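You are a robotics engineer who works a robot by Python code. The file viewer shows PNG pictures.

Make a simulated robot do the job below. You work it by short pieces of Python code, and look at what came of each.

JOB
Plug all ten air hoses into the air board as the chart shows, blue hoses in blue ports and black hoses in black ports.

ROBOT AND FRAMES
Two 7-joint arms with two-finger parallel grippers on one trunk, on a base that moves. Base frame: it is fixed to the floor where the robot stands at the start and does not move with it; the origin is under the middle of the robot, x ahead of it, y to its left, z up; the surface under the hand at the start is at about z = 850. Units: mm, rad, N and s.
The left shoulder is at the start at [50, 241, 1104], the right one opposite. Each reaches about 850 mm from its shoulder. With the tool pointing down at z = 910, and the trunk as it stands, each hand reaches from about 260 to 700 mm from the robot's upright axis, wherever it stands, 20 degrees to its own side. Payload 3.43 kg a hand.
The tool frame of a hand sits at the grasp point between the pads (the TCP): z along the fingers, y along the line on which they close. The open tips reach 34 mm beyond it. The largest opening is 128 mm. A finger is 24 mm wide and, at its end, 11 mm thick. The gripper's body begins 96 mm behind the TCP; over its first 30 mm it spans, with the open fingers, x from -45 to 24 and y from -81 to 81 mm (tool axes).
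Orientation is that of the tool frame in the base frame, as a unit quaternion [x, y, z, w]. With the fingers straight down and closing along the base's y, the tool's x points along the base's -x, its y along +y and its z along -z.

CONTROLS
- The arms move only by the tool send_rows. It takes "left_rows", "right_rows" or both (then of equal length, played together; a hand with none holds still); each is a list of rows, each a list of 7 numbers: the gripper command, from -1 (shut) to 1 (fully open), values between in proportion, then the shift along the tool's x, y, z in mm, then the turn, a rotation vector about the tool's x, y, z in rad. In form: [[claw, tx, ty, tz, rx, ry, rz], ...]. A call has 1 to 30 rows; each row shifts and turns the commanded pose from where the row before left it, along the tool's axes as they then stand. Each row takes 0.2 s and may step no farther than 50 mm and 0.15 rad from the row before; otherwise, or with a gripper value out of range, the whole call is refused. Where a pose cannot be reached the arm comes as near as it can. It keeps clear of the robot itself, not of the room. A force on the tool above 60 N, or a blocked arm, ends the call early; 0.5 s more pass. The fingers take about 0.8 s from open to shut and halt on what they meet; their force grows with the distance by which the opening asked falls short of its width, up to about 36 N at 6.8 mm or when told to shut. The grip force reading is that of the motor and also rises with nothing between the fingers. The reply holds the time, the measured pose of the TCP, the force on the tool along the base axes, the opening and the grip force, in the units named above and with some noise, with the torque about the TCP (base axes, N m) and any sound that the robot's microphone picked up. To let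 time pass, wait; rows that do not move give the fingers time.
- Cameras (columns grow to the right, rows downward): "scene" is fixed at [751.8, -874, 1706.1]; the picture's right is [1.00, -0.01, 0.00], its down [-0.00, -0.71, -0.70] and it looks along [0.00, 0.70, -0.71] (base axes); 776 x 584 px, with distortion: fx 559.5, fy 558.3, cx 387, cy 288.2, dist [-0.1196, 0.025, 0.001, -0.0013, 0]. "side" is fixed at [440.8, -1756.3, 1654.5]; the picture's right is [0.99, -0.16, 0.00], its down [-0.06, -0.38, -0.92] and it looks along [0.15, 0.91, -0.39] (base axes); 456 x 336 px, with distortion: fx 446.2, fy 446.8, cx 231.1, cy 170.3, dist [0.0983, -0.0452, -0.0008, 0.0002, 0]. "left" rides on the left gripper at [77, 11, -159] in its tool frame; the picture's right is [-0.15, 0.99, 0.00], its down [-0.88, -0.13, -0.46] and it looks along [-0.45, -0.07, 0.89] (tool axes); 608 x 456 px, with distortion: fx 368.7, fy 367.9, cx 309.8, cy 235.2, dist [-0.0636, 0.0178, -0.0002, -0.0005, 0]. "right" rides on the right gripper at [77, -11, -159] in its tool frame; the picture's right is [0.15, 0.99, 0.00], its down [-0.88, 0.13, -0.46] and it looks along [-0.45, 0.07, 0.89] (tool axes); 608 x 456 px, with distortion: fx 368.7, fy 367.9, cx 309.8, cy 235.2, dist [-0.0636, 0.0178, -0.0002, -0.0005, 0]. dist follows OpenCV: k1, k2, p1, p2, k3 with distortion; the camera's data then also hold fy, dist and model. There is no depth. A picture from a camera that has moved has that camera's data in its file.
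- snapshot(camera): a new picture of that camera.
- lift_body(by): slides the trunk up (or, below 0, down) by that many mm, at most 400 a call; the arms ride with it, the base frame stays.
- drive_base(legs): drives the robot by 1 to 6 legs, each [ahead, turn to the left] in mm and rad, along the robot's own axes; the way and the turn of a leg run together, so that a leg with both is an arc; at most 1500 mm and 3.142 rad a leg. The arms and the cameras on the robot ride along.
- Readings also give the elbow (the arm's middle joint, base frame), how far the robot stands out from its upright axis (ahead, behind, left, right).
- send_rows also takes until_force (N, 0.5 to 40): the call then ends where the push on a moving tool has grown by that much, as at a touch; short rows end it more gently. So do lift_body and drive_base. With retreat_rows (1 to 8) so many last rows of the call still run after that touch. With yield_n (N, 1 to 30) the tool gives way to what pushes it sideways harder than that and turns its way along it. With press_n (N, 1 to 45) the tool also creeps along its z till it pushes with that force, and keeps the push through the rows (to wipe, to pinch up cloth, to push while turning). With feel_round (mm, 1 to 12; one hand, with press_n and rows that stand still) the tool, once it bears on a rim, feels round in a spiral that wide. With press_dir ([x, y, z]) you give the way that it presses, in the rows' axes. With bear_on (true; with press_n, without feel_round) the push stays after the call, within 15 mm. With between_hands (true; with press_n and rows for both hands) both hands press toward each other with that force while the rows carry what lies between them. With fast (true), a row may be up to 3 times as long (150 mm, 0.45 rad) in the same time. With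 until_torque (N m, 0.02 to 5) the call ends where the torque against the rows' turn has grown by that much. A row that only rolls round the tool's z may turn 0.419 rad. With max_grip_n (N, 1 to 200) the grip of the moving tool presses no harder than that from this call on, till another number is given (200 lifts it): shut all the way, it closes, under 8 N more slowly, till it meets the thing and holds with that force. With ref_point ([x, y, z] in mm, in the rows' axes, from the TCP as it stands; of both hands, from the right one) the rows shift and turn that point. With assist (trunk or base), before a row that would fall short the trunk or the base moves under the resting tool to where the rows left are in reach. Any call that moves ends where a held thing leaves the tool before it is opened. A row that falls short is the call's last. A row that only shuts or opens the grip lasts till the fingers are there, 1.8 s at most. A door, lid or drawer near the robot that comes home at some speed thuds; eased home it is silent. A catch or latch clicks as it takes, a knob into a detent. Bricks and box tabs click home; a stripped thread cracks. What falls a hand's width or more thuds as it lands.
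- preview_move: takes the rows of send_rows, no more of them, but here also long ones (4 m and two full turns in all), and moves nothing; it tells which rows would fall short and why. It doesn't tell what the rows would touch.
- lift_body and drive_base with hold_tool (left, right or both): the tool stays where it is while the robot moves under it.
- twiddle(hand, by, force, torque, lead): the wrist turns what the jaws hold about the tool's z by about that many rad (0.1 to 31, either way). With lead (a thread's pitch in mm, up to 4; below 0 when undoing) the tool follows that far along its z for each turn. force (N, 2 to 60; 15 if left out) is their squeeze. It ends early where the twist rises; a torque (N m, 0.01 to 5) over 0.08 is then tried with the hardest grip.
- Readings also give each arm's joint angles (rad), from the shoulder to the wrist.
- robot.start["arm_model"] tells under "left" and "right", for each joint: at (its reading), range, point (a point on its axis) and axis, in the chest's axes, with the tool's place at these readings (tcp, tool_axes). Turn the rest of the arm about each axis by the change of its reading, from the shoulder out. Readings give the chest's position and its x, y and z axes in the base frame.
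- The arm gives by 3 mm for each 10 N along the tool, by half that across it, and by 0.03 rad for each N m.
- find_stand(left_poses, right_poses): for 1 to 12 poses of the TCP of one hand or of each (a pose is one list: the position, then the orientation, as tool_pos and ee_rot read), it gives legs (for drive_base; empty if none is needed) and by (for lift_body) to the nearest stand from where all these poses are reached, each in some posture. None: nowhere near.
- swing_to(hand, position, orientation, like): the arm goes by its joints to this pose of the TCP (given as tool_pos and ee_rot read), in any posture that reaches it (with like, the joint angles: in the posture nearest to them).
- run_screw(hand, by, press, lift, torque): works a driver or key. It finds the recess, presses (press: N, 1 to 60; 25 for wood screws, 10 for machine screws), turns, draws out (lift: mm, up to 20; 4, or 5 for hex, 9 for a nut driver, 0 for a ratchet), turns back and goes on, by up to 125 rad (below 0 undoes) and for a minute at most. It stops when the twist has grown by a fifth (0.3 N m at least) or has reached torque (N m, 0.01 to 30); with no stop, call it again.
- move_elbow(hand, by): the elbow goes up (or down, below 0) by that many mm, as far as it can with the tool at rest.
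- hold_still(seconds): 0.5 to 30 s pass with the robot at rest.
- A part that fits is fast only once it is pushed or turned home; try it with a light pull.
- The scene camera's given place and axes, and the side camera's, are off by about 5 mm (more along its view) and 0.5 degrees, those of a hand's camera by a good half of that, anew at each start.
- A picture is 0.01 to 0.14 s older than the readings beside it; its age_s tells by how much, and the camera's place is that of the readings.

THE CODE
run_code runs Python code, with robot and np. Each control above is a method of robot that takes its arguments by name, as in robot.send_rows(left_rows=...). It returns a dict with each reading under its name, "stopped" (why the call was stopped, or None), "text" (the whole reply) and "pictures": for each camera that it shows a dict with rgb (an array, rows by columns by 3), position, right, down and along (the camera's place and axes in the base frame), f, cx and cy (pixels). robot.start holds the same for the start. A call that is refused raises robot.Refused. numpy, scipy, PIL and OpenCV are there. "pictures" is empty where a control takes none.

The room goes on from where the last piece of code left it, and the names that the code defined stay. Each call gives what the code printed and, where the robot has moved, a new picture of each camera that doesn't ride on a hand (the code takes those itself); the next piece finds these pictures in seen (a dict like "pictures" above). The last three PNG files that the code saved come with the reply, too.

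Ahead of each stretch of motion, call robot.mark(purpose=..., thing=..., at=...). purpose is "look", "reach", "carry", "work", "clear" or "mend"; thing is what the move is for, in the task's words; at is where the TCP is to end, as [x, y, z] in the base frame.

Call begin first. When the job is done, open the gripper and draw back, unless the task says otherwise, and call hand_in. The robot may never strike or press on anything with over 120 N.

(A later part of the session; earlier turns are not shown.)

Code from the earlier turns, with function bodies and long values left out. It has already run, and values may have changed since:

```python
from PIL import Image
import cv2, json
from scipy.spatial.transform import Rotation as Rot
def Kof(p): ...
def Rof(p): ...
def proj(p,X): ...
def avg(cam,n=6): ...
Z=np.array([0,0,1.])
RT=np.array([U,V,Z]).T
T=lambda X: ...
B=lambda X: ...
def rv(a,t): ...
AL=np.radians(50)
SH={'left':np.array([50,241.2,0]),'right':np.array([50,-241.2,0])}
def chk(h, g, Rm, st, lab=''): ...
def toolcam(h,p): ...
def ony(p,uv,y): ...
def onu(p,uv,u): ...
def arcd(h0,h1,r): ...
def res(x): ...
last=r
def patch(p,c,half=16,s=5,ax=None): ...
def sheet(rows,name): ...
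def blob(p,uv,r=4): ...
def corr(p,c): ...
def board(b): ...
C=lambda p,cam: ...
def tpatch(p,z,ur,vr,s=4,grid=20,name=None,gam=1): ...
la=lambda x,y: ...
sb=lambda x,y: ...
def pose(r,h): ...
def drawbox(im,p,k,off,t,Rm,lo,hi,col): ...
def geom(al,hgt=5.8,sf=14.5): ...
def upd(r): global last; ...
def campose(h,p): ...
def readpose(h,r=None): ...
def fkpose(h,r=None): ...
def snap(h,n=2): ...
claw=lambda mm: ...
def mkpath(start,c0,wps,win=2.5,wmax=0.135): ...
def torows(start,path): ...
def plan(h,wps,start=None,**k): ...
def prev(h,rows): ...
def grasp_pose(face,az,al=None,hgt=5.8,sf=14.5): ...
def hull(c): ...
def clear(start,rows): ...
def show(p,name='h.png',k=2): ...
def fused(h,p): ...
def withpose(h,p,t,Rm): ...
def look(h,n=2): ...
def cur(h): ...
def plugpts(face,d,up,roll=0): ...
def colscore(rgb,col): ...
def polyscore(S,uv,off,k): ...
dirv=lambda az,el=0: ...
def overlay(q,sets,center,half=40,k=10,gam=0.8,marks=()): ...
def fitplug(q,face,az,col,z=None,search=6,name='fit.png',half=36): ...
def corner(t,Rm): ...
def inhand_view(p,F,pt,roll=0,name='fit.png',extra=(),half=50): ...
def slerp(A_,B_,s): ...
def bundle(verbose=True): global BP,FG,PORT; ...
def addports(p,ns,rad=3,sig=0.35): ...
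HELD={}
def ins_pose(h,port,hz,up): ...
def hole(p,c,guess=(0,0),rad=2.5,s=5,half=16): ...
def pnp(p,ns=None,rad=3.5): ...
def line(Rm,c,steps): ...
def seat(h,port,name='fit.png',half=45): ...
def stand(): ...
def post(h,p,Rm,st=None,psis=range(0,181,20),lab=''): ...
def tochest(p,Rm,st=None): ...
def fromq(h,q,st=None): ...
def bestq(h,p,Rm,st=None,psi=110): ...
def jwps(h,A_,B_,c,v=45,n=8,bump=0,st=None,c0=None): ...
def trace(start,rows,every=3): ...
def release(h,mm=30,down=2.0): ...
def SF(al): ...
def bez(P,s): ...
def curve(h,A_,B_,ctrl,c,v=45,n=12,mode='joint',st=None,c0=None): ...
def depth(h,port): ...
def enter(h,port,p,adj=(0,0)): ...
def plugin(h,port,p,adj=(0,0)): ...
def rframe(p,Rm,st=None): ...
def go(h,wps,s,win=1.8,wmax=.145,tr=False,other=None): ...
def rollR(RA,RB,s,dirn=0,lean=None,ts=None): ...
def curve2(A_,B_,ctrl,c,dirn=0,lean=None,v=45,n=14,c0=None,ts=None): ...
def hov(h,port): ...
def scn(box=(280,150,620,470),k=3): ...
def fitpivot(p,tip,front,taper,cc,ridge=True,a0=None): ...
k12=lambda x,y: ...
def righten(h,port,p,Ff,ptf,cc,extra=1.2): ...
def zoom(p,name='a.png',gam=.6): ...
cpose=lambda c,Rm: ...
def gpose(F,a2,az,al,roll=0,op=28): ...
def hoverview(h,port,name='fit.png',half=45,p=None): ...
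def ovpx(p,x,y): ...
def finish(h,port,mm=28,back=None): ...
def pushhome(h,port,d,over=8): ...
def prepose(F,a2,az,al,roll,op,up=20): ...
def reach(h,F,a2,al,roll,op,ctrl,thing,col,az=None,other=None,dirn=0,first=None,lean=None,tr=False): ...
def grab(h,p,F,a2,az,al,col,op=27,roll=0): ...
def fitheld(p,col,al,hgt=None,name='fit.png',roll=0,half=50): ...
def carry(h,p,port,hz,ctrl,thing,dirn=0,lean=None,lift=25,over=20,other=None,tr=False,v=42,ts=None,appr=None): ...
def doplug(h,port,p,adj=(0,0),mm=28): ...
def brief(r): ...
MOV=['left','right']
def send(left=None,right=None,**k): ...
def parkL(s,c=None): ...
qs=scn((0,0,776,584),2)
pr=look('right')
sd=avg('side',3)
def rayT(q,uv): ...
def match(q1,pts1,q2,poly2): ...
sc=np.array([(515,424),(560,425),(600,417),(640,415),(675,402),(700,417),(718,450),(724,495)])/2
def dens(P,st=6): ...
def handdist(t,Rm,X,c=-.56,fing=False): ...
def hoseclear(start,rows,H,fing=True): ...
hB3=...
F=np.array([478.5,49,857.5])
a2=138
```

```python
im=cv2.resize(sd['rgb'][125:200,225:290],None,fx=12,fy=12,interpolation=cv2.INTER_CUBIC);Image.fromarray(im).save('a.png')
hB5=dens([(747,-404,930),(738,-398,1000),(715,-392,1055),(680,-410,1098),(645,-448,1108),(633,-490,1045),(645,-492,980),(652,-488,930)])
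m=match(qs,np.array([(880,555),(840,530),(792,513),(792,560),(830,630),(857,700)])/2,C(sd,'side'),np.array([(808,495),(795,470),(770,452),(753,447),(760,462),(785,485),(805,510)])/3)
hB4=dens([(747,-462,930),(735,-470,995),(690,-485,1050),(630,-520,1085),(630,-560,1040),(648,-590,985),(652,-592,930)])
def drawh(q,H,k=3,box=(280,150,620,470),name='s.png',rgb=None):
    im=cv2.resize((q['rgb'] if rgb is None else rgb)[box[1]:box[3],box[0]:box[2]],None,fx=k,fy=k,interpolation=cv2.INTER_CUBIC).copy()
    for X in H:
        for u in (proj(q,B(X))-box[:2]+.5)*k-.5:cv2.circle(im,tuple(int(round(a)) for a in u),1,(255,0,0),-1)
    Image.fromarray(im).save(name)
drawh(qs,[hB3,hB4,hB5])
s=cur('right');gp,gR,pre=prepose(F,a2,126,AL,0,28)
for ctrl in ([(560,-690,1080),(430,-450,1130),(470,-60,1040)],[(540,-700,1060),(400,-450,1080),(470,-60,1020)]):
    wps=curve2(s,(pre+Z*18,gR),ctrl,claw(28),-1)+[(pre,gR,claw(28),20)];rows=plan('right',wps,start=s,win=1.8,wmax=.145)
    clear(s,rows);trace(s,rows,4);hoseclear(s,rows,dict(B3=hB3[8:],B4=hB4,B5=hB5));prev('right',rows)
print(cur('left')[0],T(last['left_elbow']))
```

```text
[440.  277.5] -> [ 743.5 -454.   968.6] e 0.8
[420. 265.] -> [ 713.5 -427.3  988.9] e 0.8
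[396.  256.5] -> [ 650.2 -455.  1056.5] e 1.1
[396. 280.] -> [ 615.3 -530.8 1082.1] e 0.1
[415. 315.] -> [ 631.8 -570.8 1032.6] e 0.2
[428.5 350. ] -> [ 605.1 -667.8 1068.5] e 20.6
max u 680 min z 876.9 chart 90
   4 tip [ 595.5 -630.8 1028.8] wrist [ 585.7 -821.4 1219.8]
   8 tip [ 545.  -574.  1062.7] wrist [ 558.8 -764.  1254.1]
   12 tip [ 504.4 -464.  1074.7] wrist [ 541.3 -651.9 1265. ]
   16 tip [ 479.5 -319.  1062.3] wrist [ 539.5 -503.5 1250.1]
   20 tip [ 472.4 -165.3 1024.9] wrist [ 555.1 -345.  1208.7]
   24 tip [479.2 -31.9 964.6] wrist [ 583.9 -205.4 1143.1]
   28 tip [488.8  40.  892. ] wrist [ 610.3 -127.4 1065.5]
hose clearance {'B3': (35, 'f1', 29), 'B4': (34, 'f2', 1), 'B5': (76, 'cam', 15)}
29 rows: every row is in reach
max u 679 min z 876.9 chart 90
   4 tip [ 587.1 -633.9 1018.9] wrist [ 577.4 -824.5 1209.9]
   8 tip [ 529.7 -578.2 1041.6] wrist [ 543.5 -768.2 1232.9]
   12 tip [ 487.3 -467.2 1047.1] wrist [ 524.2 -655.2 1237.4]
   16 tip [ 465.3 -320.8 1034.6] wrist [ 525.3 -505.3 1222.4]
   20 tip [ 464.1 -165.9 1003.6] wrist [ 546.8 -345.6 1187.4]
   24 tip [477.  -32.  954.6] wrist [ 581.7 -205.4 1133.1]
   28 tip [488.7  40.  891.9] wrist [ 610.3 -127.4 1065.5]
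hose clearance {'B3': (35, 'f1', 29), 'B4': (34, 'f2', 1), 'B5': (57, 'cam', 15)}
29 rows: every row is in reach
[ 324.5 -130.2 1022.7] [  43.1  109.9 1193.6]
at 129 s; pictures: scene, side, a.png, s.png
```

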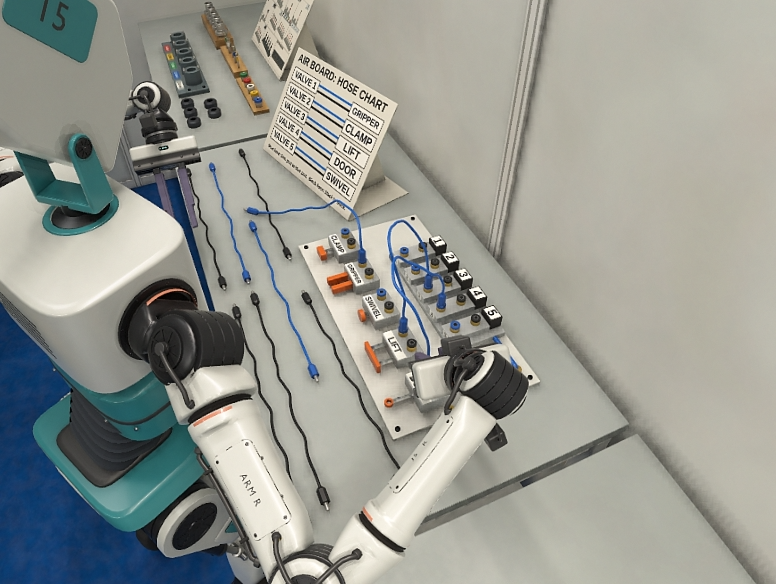

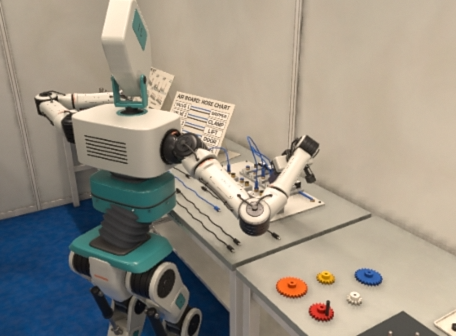

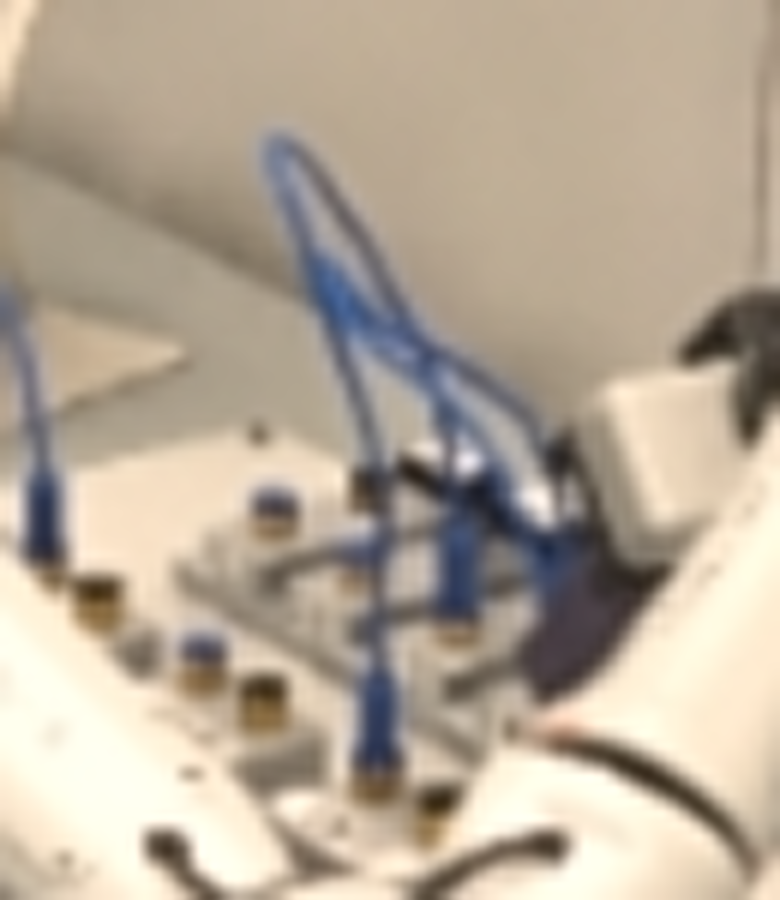

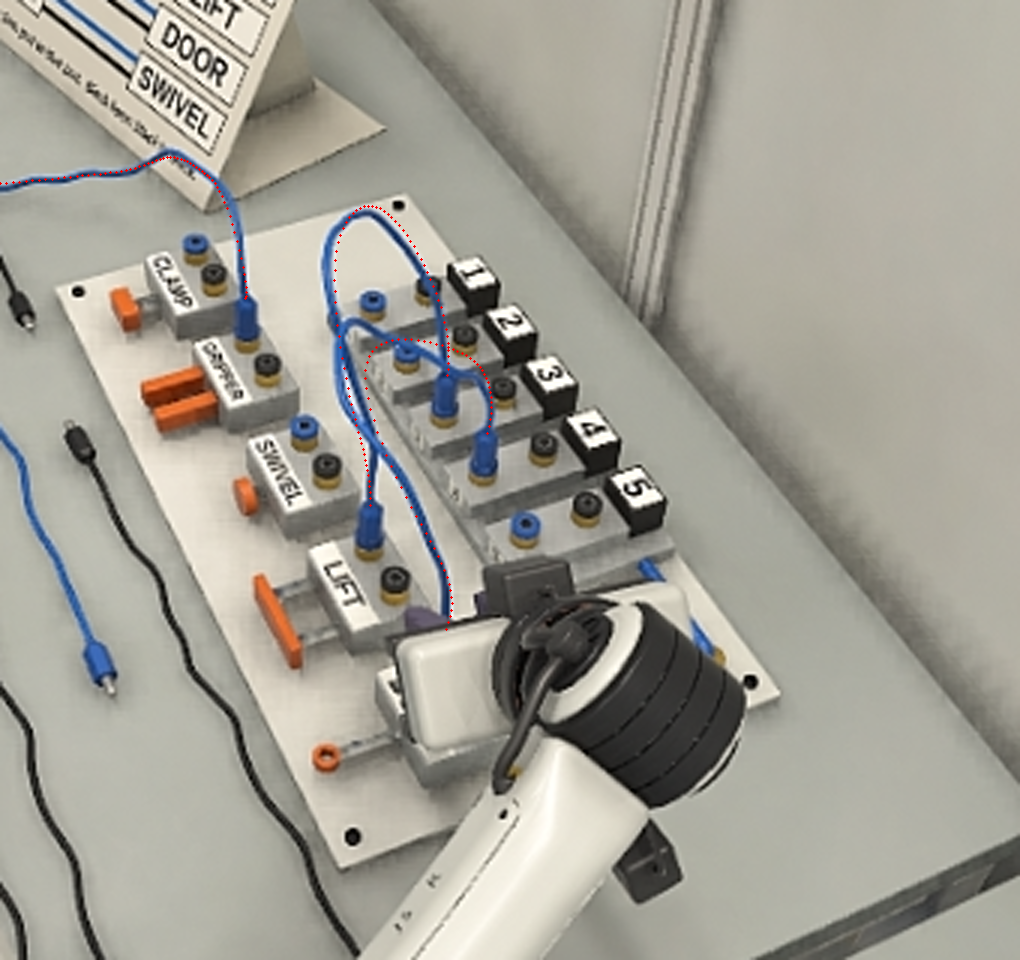

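```python
hB4=dens([(747,-462,930),(740,-452,975),(700,-440,1020),(650,-462,1065),(618,-525,1080),(632,-571,1033),(650,-590,980),(652,-592,930)])
p,F,a2=reach('right',F,a2,AL,0,28,[(540,-700,1060),(400,-450,1080),(470,-60,1020)],'free end of the blue gripper hose','B',az=126,dirn=-1);show(p)
```

```text
max u 679 min z 876.9 chart 90
29 rows: every row is in reach
t 134.8 []
   right [502.3  18.7 910.7] F [-0.3 -0.2 -0.3] open 27.9 q [1.33, -0.18, -1.49, 0.65, -1.02, 0.96, -1.16] elb [ 521.5 -416.2 1102.2]
plug face [478.8  46.5 857.5] az 134.4 score 606
at 135 s; pictures: scene, side, fit.png, h.png
```

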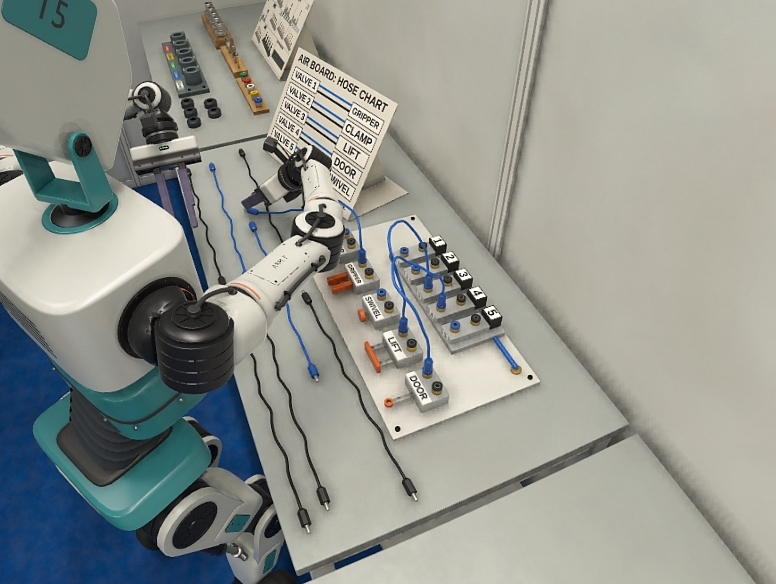

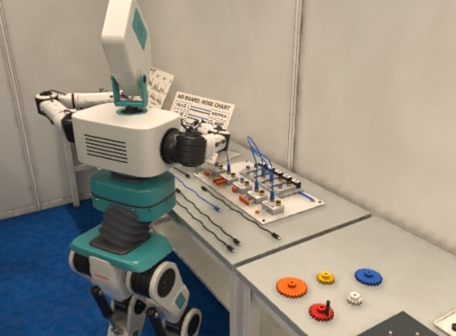

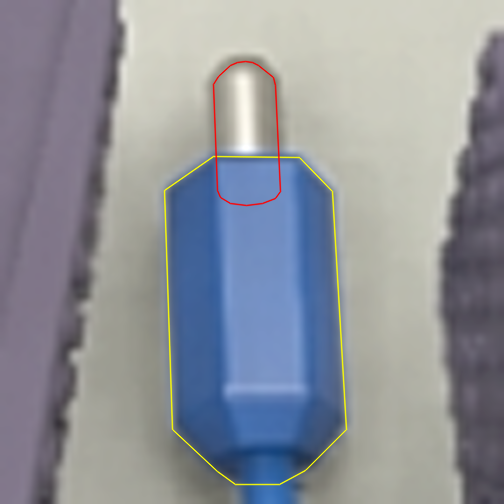

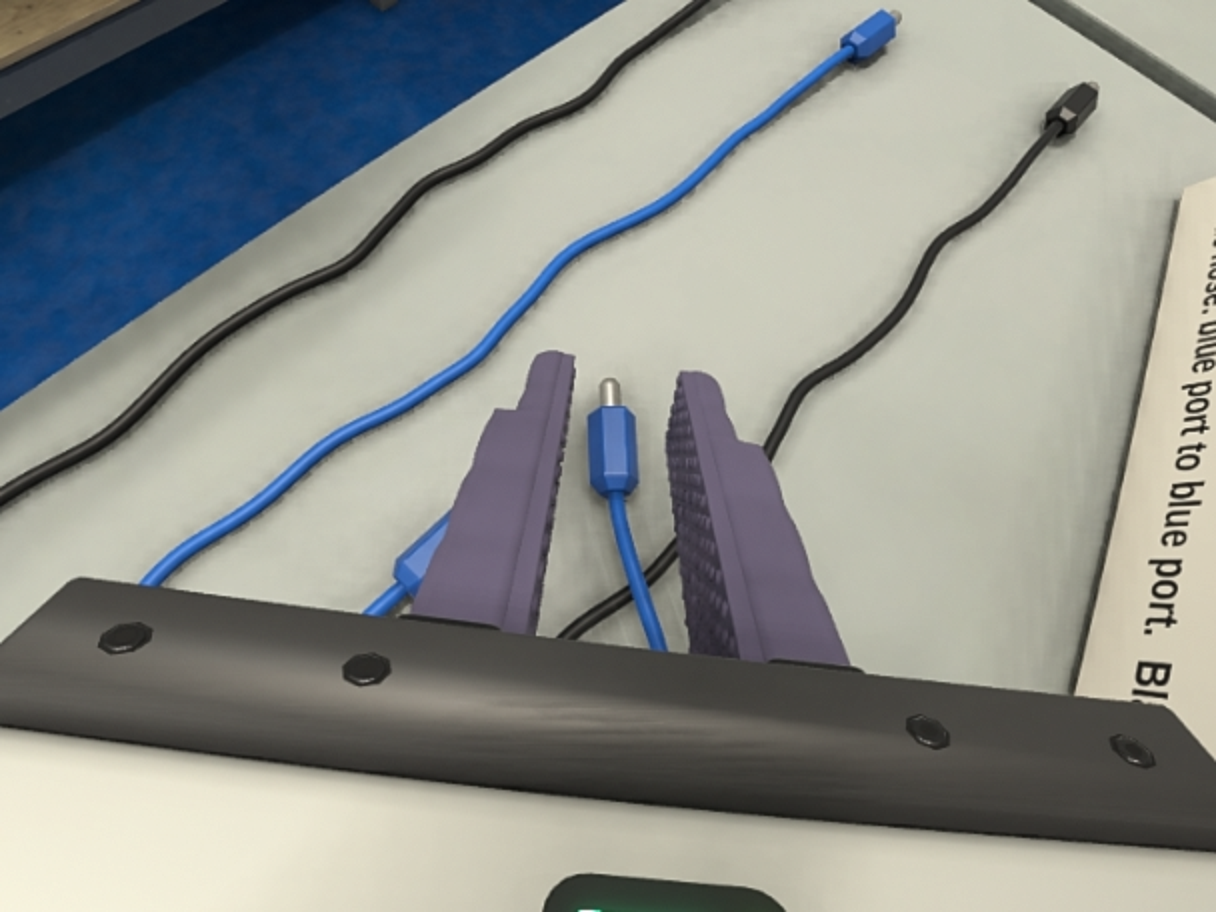

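```python
F,a2=fitplug(C(p,'right'),F,a2,'B',z=857.0,name=None)
p=grab('right',p,F,a2,129,AL,'B',28);zoom(p)
```

```text
plug face [478.6  46.8 857. ] az 134.7 score 608
max u 667 min z 849.5 chart 77
t 136.0 []
   right [500.2  21.1 884.6] F [0.1 0.2 0. ] open 27.9 q [1.29, -0.3, -1.46, 0.41, -1.0, 1.04, -1.34] elb [ 493.7 -389.1 1093.7]
corner [487.8  35.7 853.2] flat False hgt seen 3.8
held: hgt 4.8 slide -0.1 edge 6.3
at 136 s; pictures: scene, side, fit.png, a.png
```

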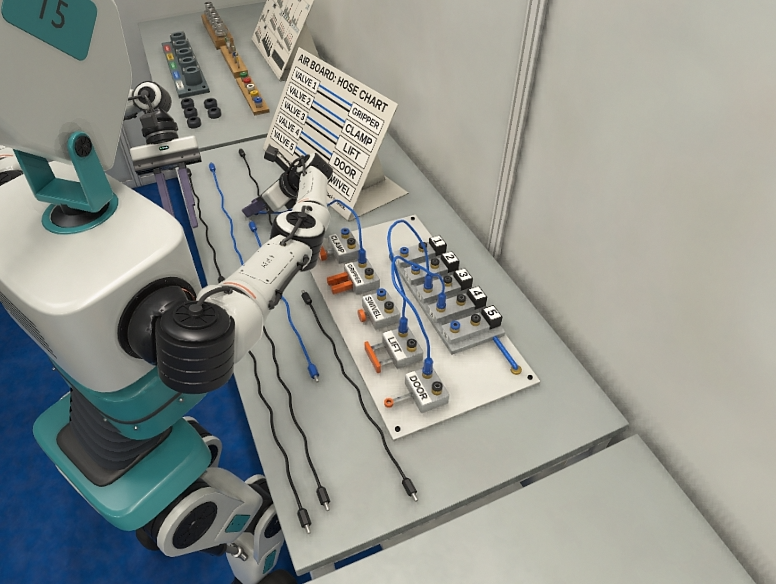

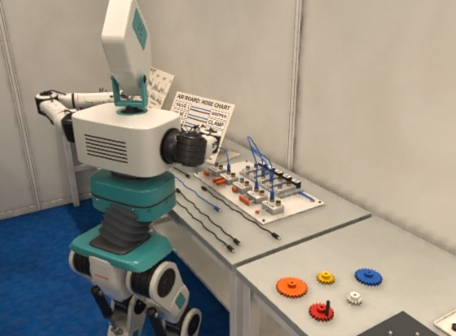

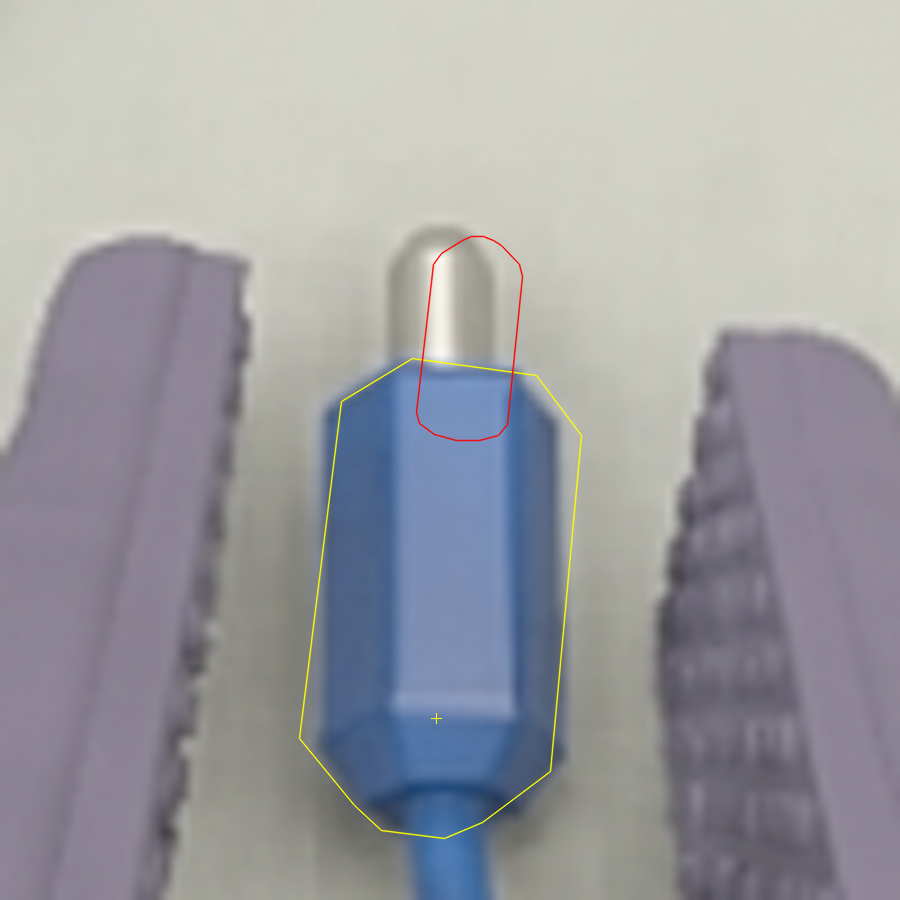

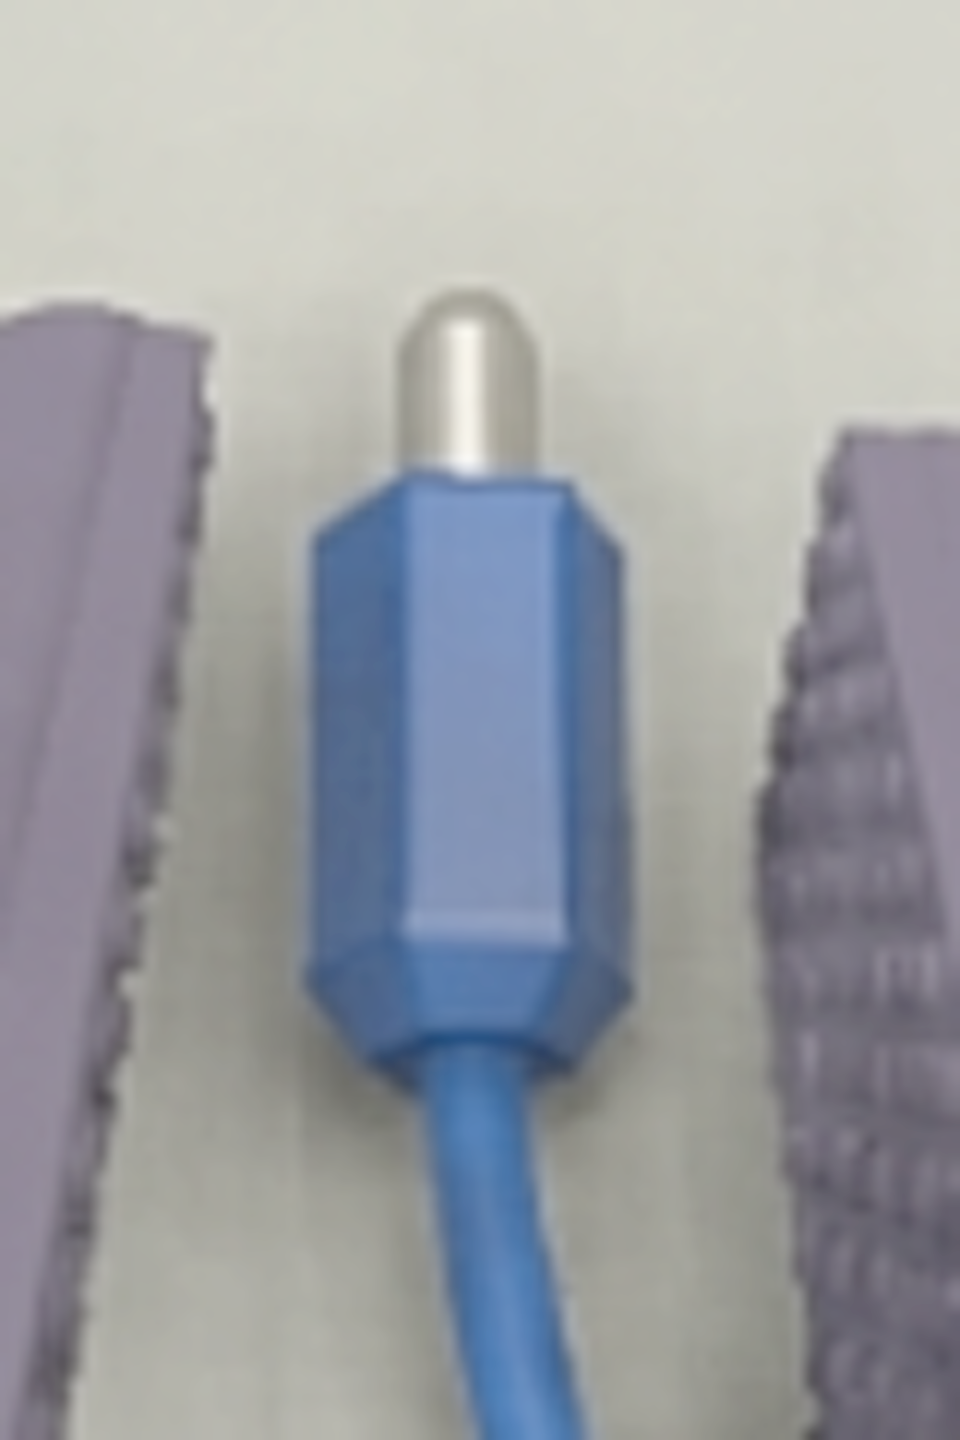

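```python
print(last['text']);print(gpose(F,a2,129,AL,0,28)[0]);r=robot.snapshot(camera='right');print(r['text'] if 'text' in r else r.keys())
```

```text
time: 136.0
left_tool_pos: [350.4, 8.8, 1022.6]
left_ee_rot: [0.771, -0.526, 0.295, 0.204]
left_force: [0.3, 0.7, -0.4]
left_ft_torque: [0.02, 0.0, 0.01]
left_opening: 28.3
left_grip_force: 0.0
left_joint angles: [1.751, 1.213, -1.696, 2.063, -0.785, 1.377, -1.332]
left_elbow: [-2.6, 116.6, 1196.8]
right_tool_pos: [451.5, 216.3, 884.6]
right_ee_rot: [0.218, 0.88, 0.104, -0.41]
right_force: [0.0, 0.2, 0.0]
right_ft_torque: [-0.03, 0.0, 0.02]
right_opening: 27.9
right_grip_force: 0.0
right_joint angles: [1.286, -0.298, -1.463, 0.41, -0.998, 1.04, -1.342]
right_elbow: [607.0, -163.3, 1093.7]
right hand out of reach, approached as far as the arm can: row 4 (row 4: the arm would meet the robot's body; short by 3.0 mm and 0.0 rad)
right joints allow a turn about the tool's z of: [0.0, -1.047]
trunk travel left (down, up): [-344.0, 57.0]
robot x, y, heading: [304.1, -343.6, 0.914]
stands out: [619.0, 280.0, 589.0, 304.0]
chest position: [302.9, -344.1, 1172.4]
chest axes: [[0.6121, 0.7908, 0.0], [-0.7908, 0.6121, 0.0001], [0.0, 0.0, 1.0]]
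[499.8  22.9 881. ]
taken
at 136 s; pictures: none, as the robot has not moved
```

```python
def grab(h,p,F,a2,az,al,col,op=27,roll=0):
    gp,gR=gpose(F,a2,az,al,roll,op);gp=gp-0.5*Z;s=p['tool'];nt=gR@geom(al)[2]
    wps=([(gp+nt*9,gR,claw(op),14)] if s[0][2]-gp[2]>14 else [])+[(gp,gR,claw(op),7)]
    rows=plan(h,wps,start=s,win=1.3);clear(s,rows)
    if 'every row is in reach' not in prev(h,rows)['text']:raise RuntimeError('not in reach')
    r=send(**{h:rows+[[-1,0,0,0,0,0,0]]})
    if r[h+'_opening']>18:print(r['text']);raise RuntimeError('not closed')
    p=look(h);t,Rm=p['tool'];c=corner(t,Rm);flat=r[h+'_opening']<13.8;hg0=7.2-(op/2+4)*np.sin(abs(np.radians(roll)))+(1.6 if flat else 0)
    hg=F[2]+(1.6 if flat else 0)-c[2];print('corner',c,'flat',flat,'hgt seen %.1f'%hg)
    fitheld(p,col,al,float(np.clip(hg0+.7*(hg-hg0),3,8.3)),roll=np.pi/6 if flat else 0);return p
def brief(r):
    ex=[l for l in r['text'].split('\n') if not l.split(':')[0].startswith(('left_','right_','left joints','right joints','time','trunk','robot x','stands','chest'))]
    print('t',r['time'],ex)
    for h in MOV:
        print('  ',h,readpose(h,r)[0],'F',T(r[h+'_force']),'open',r[h+'_opening'],'q',np.round(r[h+'_joint angles'],2).tolist(),'elb',T(r[h+'_elbow']))
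p=look('right');F,a2=fitplug(C(p,'right'),F,a2,'B',z=857.0,name=None)
p=grab('right',p,F,a2,125,AL,'B',28);zoom(p)
```

```text
plug face [478.1  45.7 857. ] az 135.3 score 222
max u 660 min z 849.5 chart 81
2 rows: every row is in reach
t 137.3 []
   right [497.8  21.9 880.9] F [ 0.2 -1.   2.2] open 14.4 q [1.27, -0.22, -1.5, 0.59, -1.03, 0.93, -1.21] elb [ 511.1 -408.3 1084.5]
corner [487.4  36.5 849.6] flat False hgt seen 7.4
held: hgt 7.3 slide 1.3 edge 5.9
at 137 s; pictures: scene, side, fit.png, a.png
```

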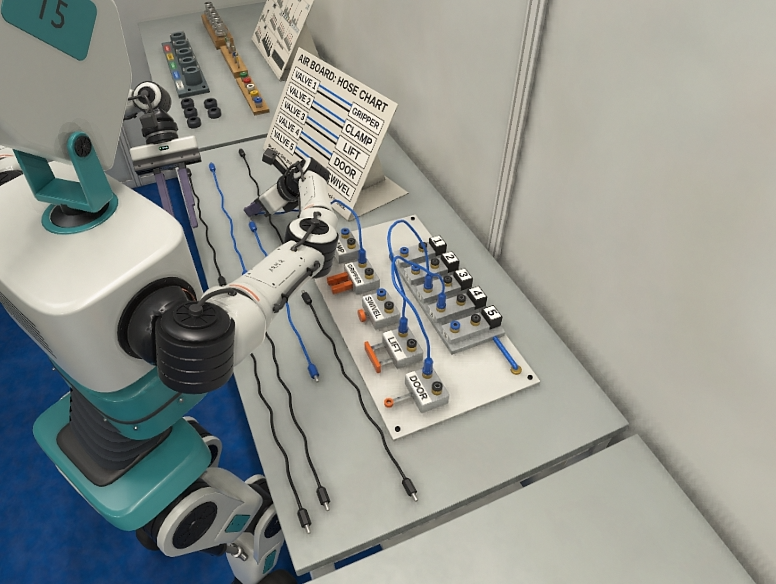

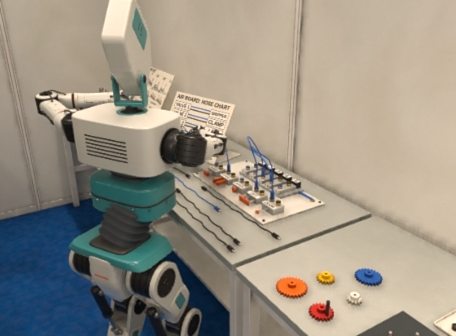

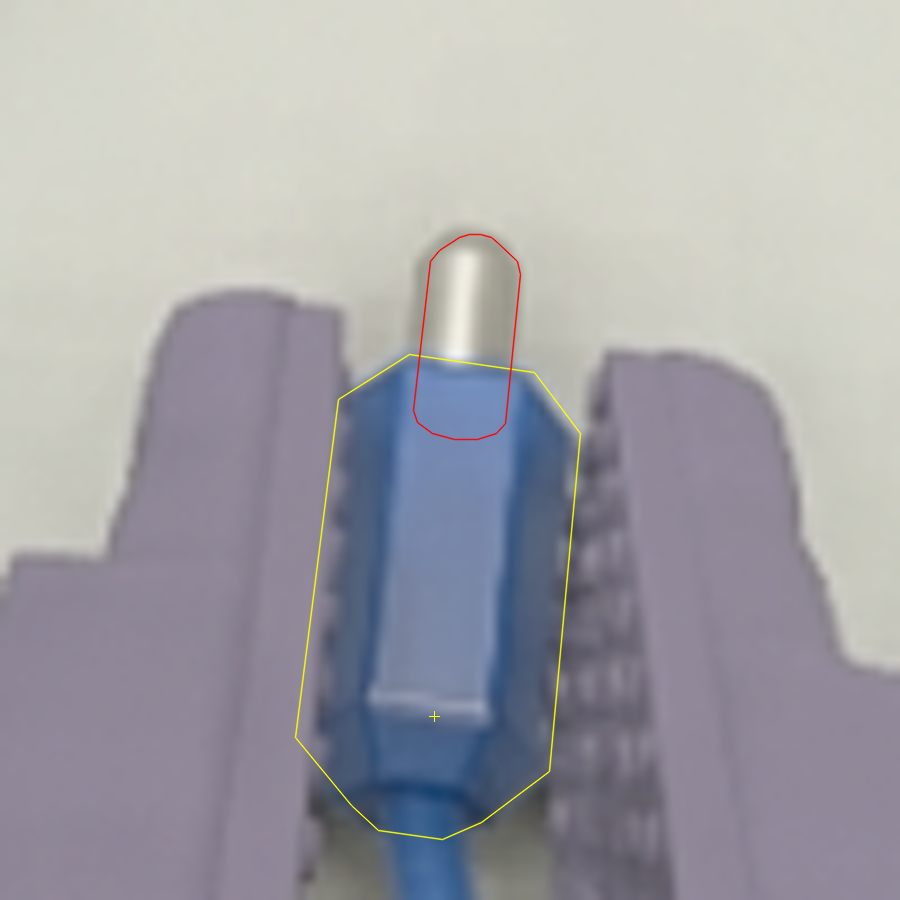

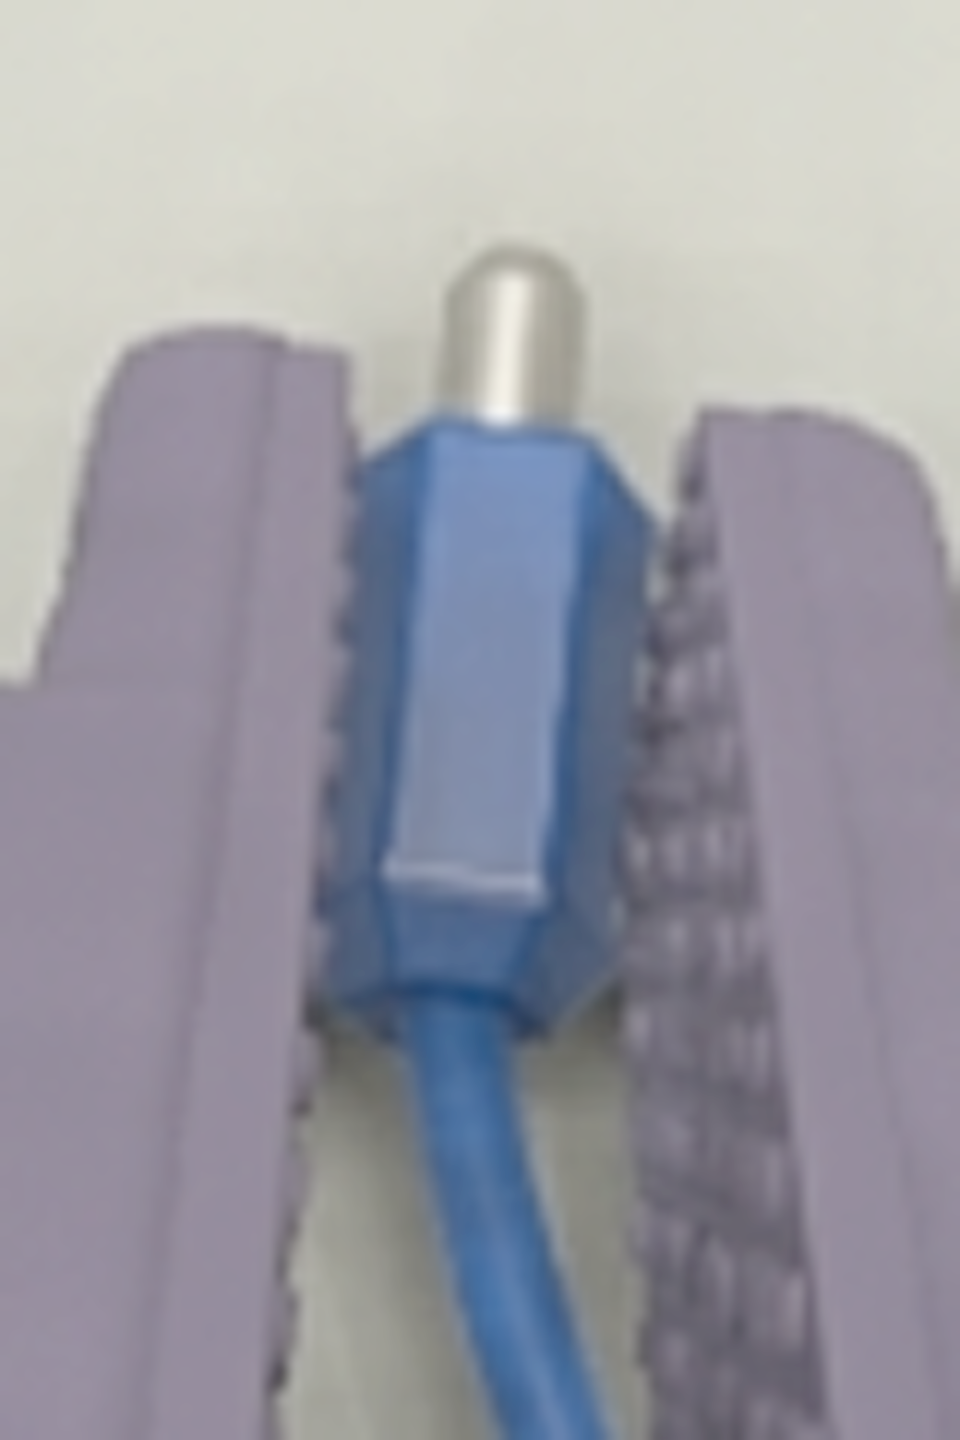

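```python
def trycarry(h,p,port,hz,ctrl,H,dirn=0,lean=None,lift=25,over=20,v=42,ts=None,appr=None,ev=4):
    s=p['tool'];hp,hR=ins_pose(h,port,hz,9);A_=(s[0]+Z*lift,s[1]);B_=(hp+(Z*over if appr is None else appr),hR)
    wps=[(A_[0],A_[1],-1,25)]+curve2(A_,B_,ctrl,-1,dirn,lean,v=v,ts=ts)+[(hp,hR,-1,20)]
    rows=plan(h,wps,start=s,win=1.8,wmax=.148);clear(s,rows)
    if ev:trace(s,rows,ev)
    hoseclear(s,rows,H);prev(h,rows)
    ip,iR=ins_pose(h,port,hz,-13);print('seated',{n:handdist(ip,iR,X,-.6,True) for n,X in H.items()});return rows
for hz in (310,316):
    trycarry('right',p,'v1B',hz,[(540,-40,980),(715,-170,1040)],dict(B4=hB4,B5=hB5),dirn=1)
```

```text
max u 916 min z 856.9 chart 50
   4 tip [503.4  16.8 910.9] wrist [ 622. -149. 1088.]
   8 tip [555.3 -38.9 954.7] wrist [ 672.6 -198.2 1138.4]
   12 tip [ 617.1 -101.8  984.2] wrist [ 733.1 -254.3 1174.5]
   16 tip [ 677.1 -168.1  994.2] wrist [ 791.5 -313.7 1190.6]
   20 tip [ 725.5 -236.2  980.6] wrist [ 838.3 -374.8 1183. ]
   24 tip [ 749.2 -289.1  937.3] wrist [ 860.8 -422.  1144.2]
hose clearance {'B4': (57, 'body', 25), 'B5': (22, 'body', 25)}
25 rows: every row is in reach
seated {'B4': (np.float64(50.68150029447244), 'body'), 'B5': (np.float64(15.700519698586959), 'body')}
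max u 929 min z 856.9 chart 48
   4 tip [503.4  16.7 910.9] wrist [ 623.4 -147.9 1088.2]
   8 tip [555.3 -38.9 954.7] wrist [ 676.6 -194.8 1138.7]
   12 tip [ 617.1 -101.8  984.2] wrist [ 739.7 -248.6 1174.8]
   16 tip [ 677.1 -168.1  994.2] wrist [ 800.6 -305.6 1190.9]
   20 tip [ 725.6 -236.1  980.6] wrist [ 849.8 -364.2 1183.2]
   24 tip [ 749.3 -288.9  937.3] wrist [ 874.2 -409.5 1144.2]
hose clearance {'B4': (67, 'body', 25), 'B5': (30, 'body', 25)}
25 rows: every row is in reach
seated {'B4': (np.float64(60.83357781656223), 'body'), 'B5': (np.float64(24.08644728372978), 'body')}
at 137 s; pictures: scene, side
```

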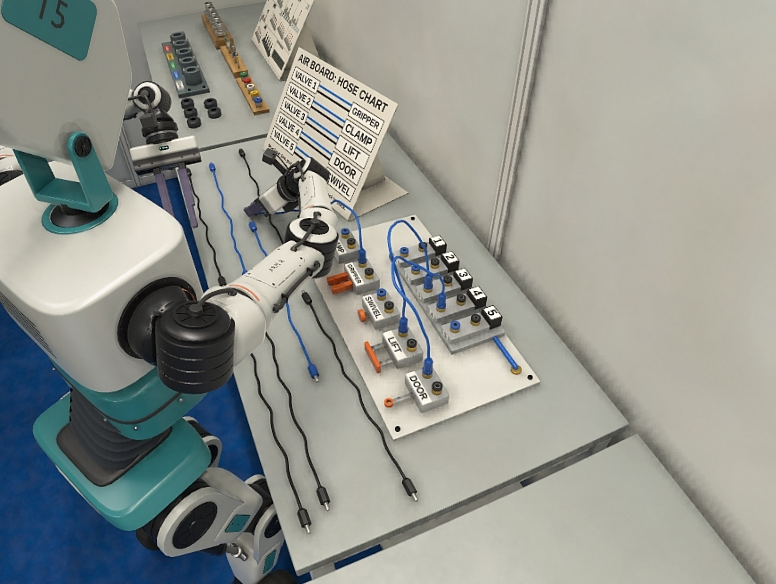

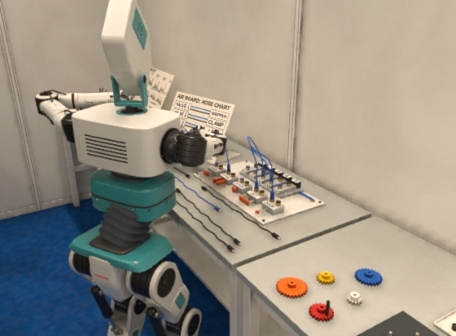

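```python
p=carry('right',p,'v1B',312,[(535,-45,985),(710,-175,1050)],'blue gripper hose to valve 1',dirn=1)
```

```text
max u 920 min z 856.9 chart 56
25 rows: every row is in reach
t 142.6 []
   right [ 764.4 -305.   959. ] F [-0.2  0.5 -0.1] open 14.4 q [1.59, 0.42, -1.85, 0.56, -0.64, 1.54, 1.41] elb [ 612.2 -574.1 1173.6]
pnp [-0.8 -0.5 -0.2  0.5 -1.4  0.4] [('gripK', 0.3), ('swivelB', 0.3), ('v1B', 0.1), ('v1K', 0.1), ('v2B', 0.0), ('v2K', 0.1)]
port seen-model [ 0.1 -0.   0. ] score 62 tip-port(model) [-0.9 -0.9 10. ] axis [   0.2   -0.6 -100. ]
at 143 s; pictures: scene, side, h.png
```

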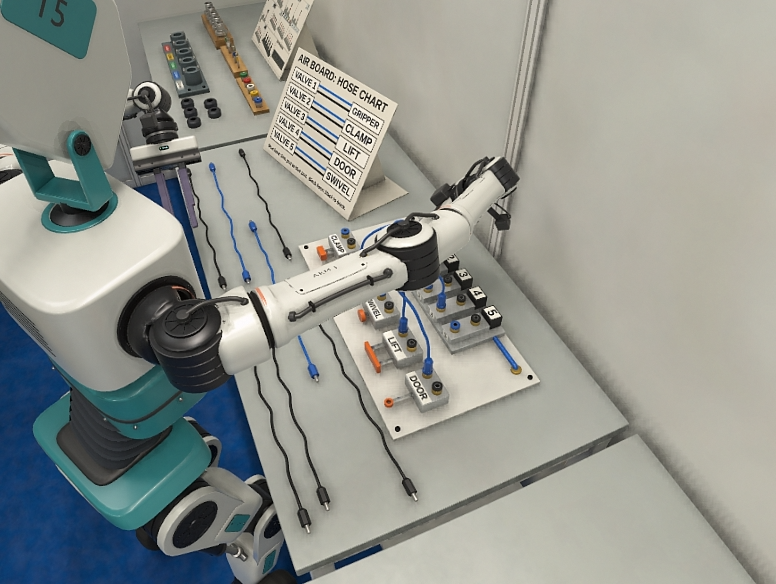

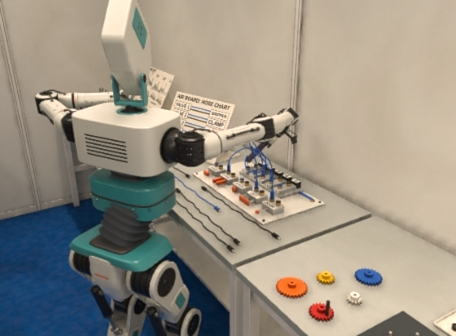

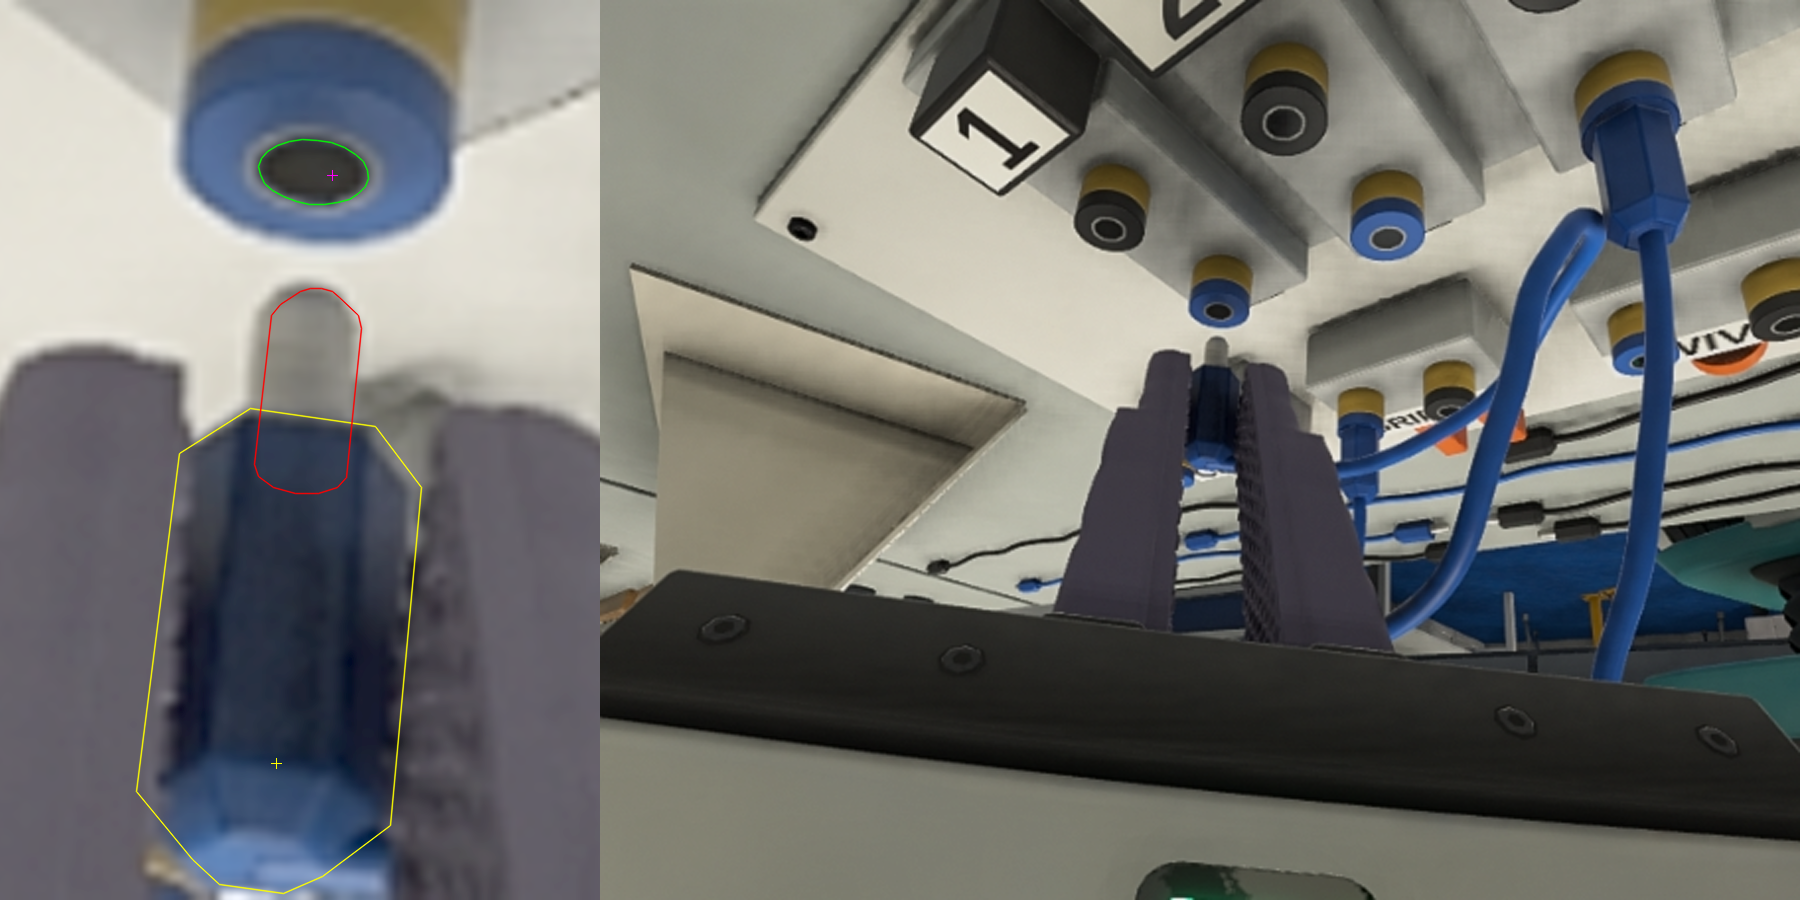

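```python
qs=scn((320,150,540,380),5);sd=avg('side',3)
Image.fromarray(cv2.resize(sd['rgb'][100:220,200:320],None,fx=9,fy=9,interpolation=cv2.INTER_CUBIC)).save('a.png');show(p,'b.png')
```

```text
at 143 s; pictures: s.png, a.png, b.png
```

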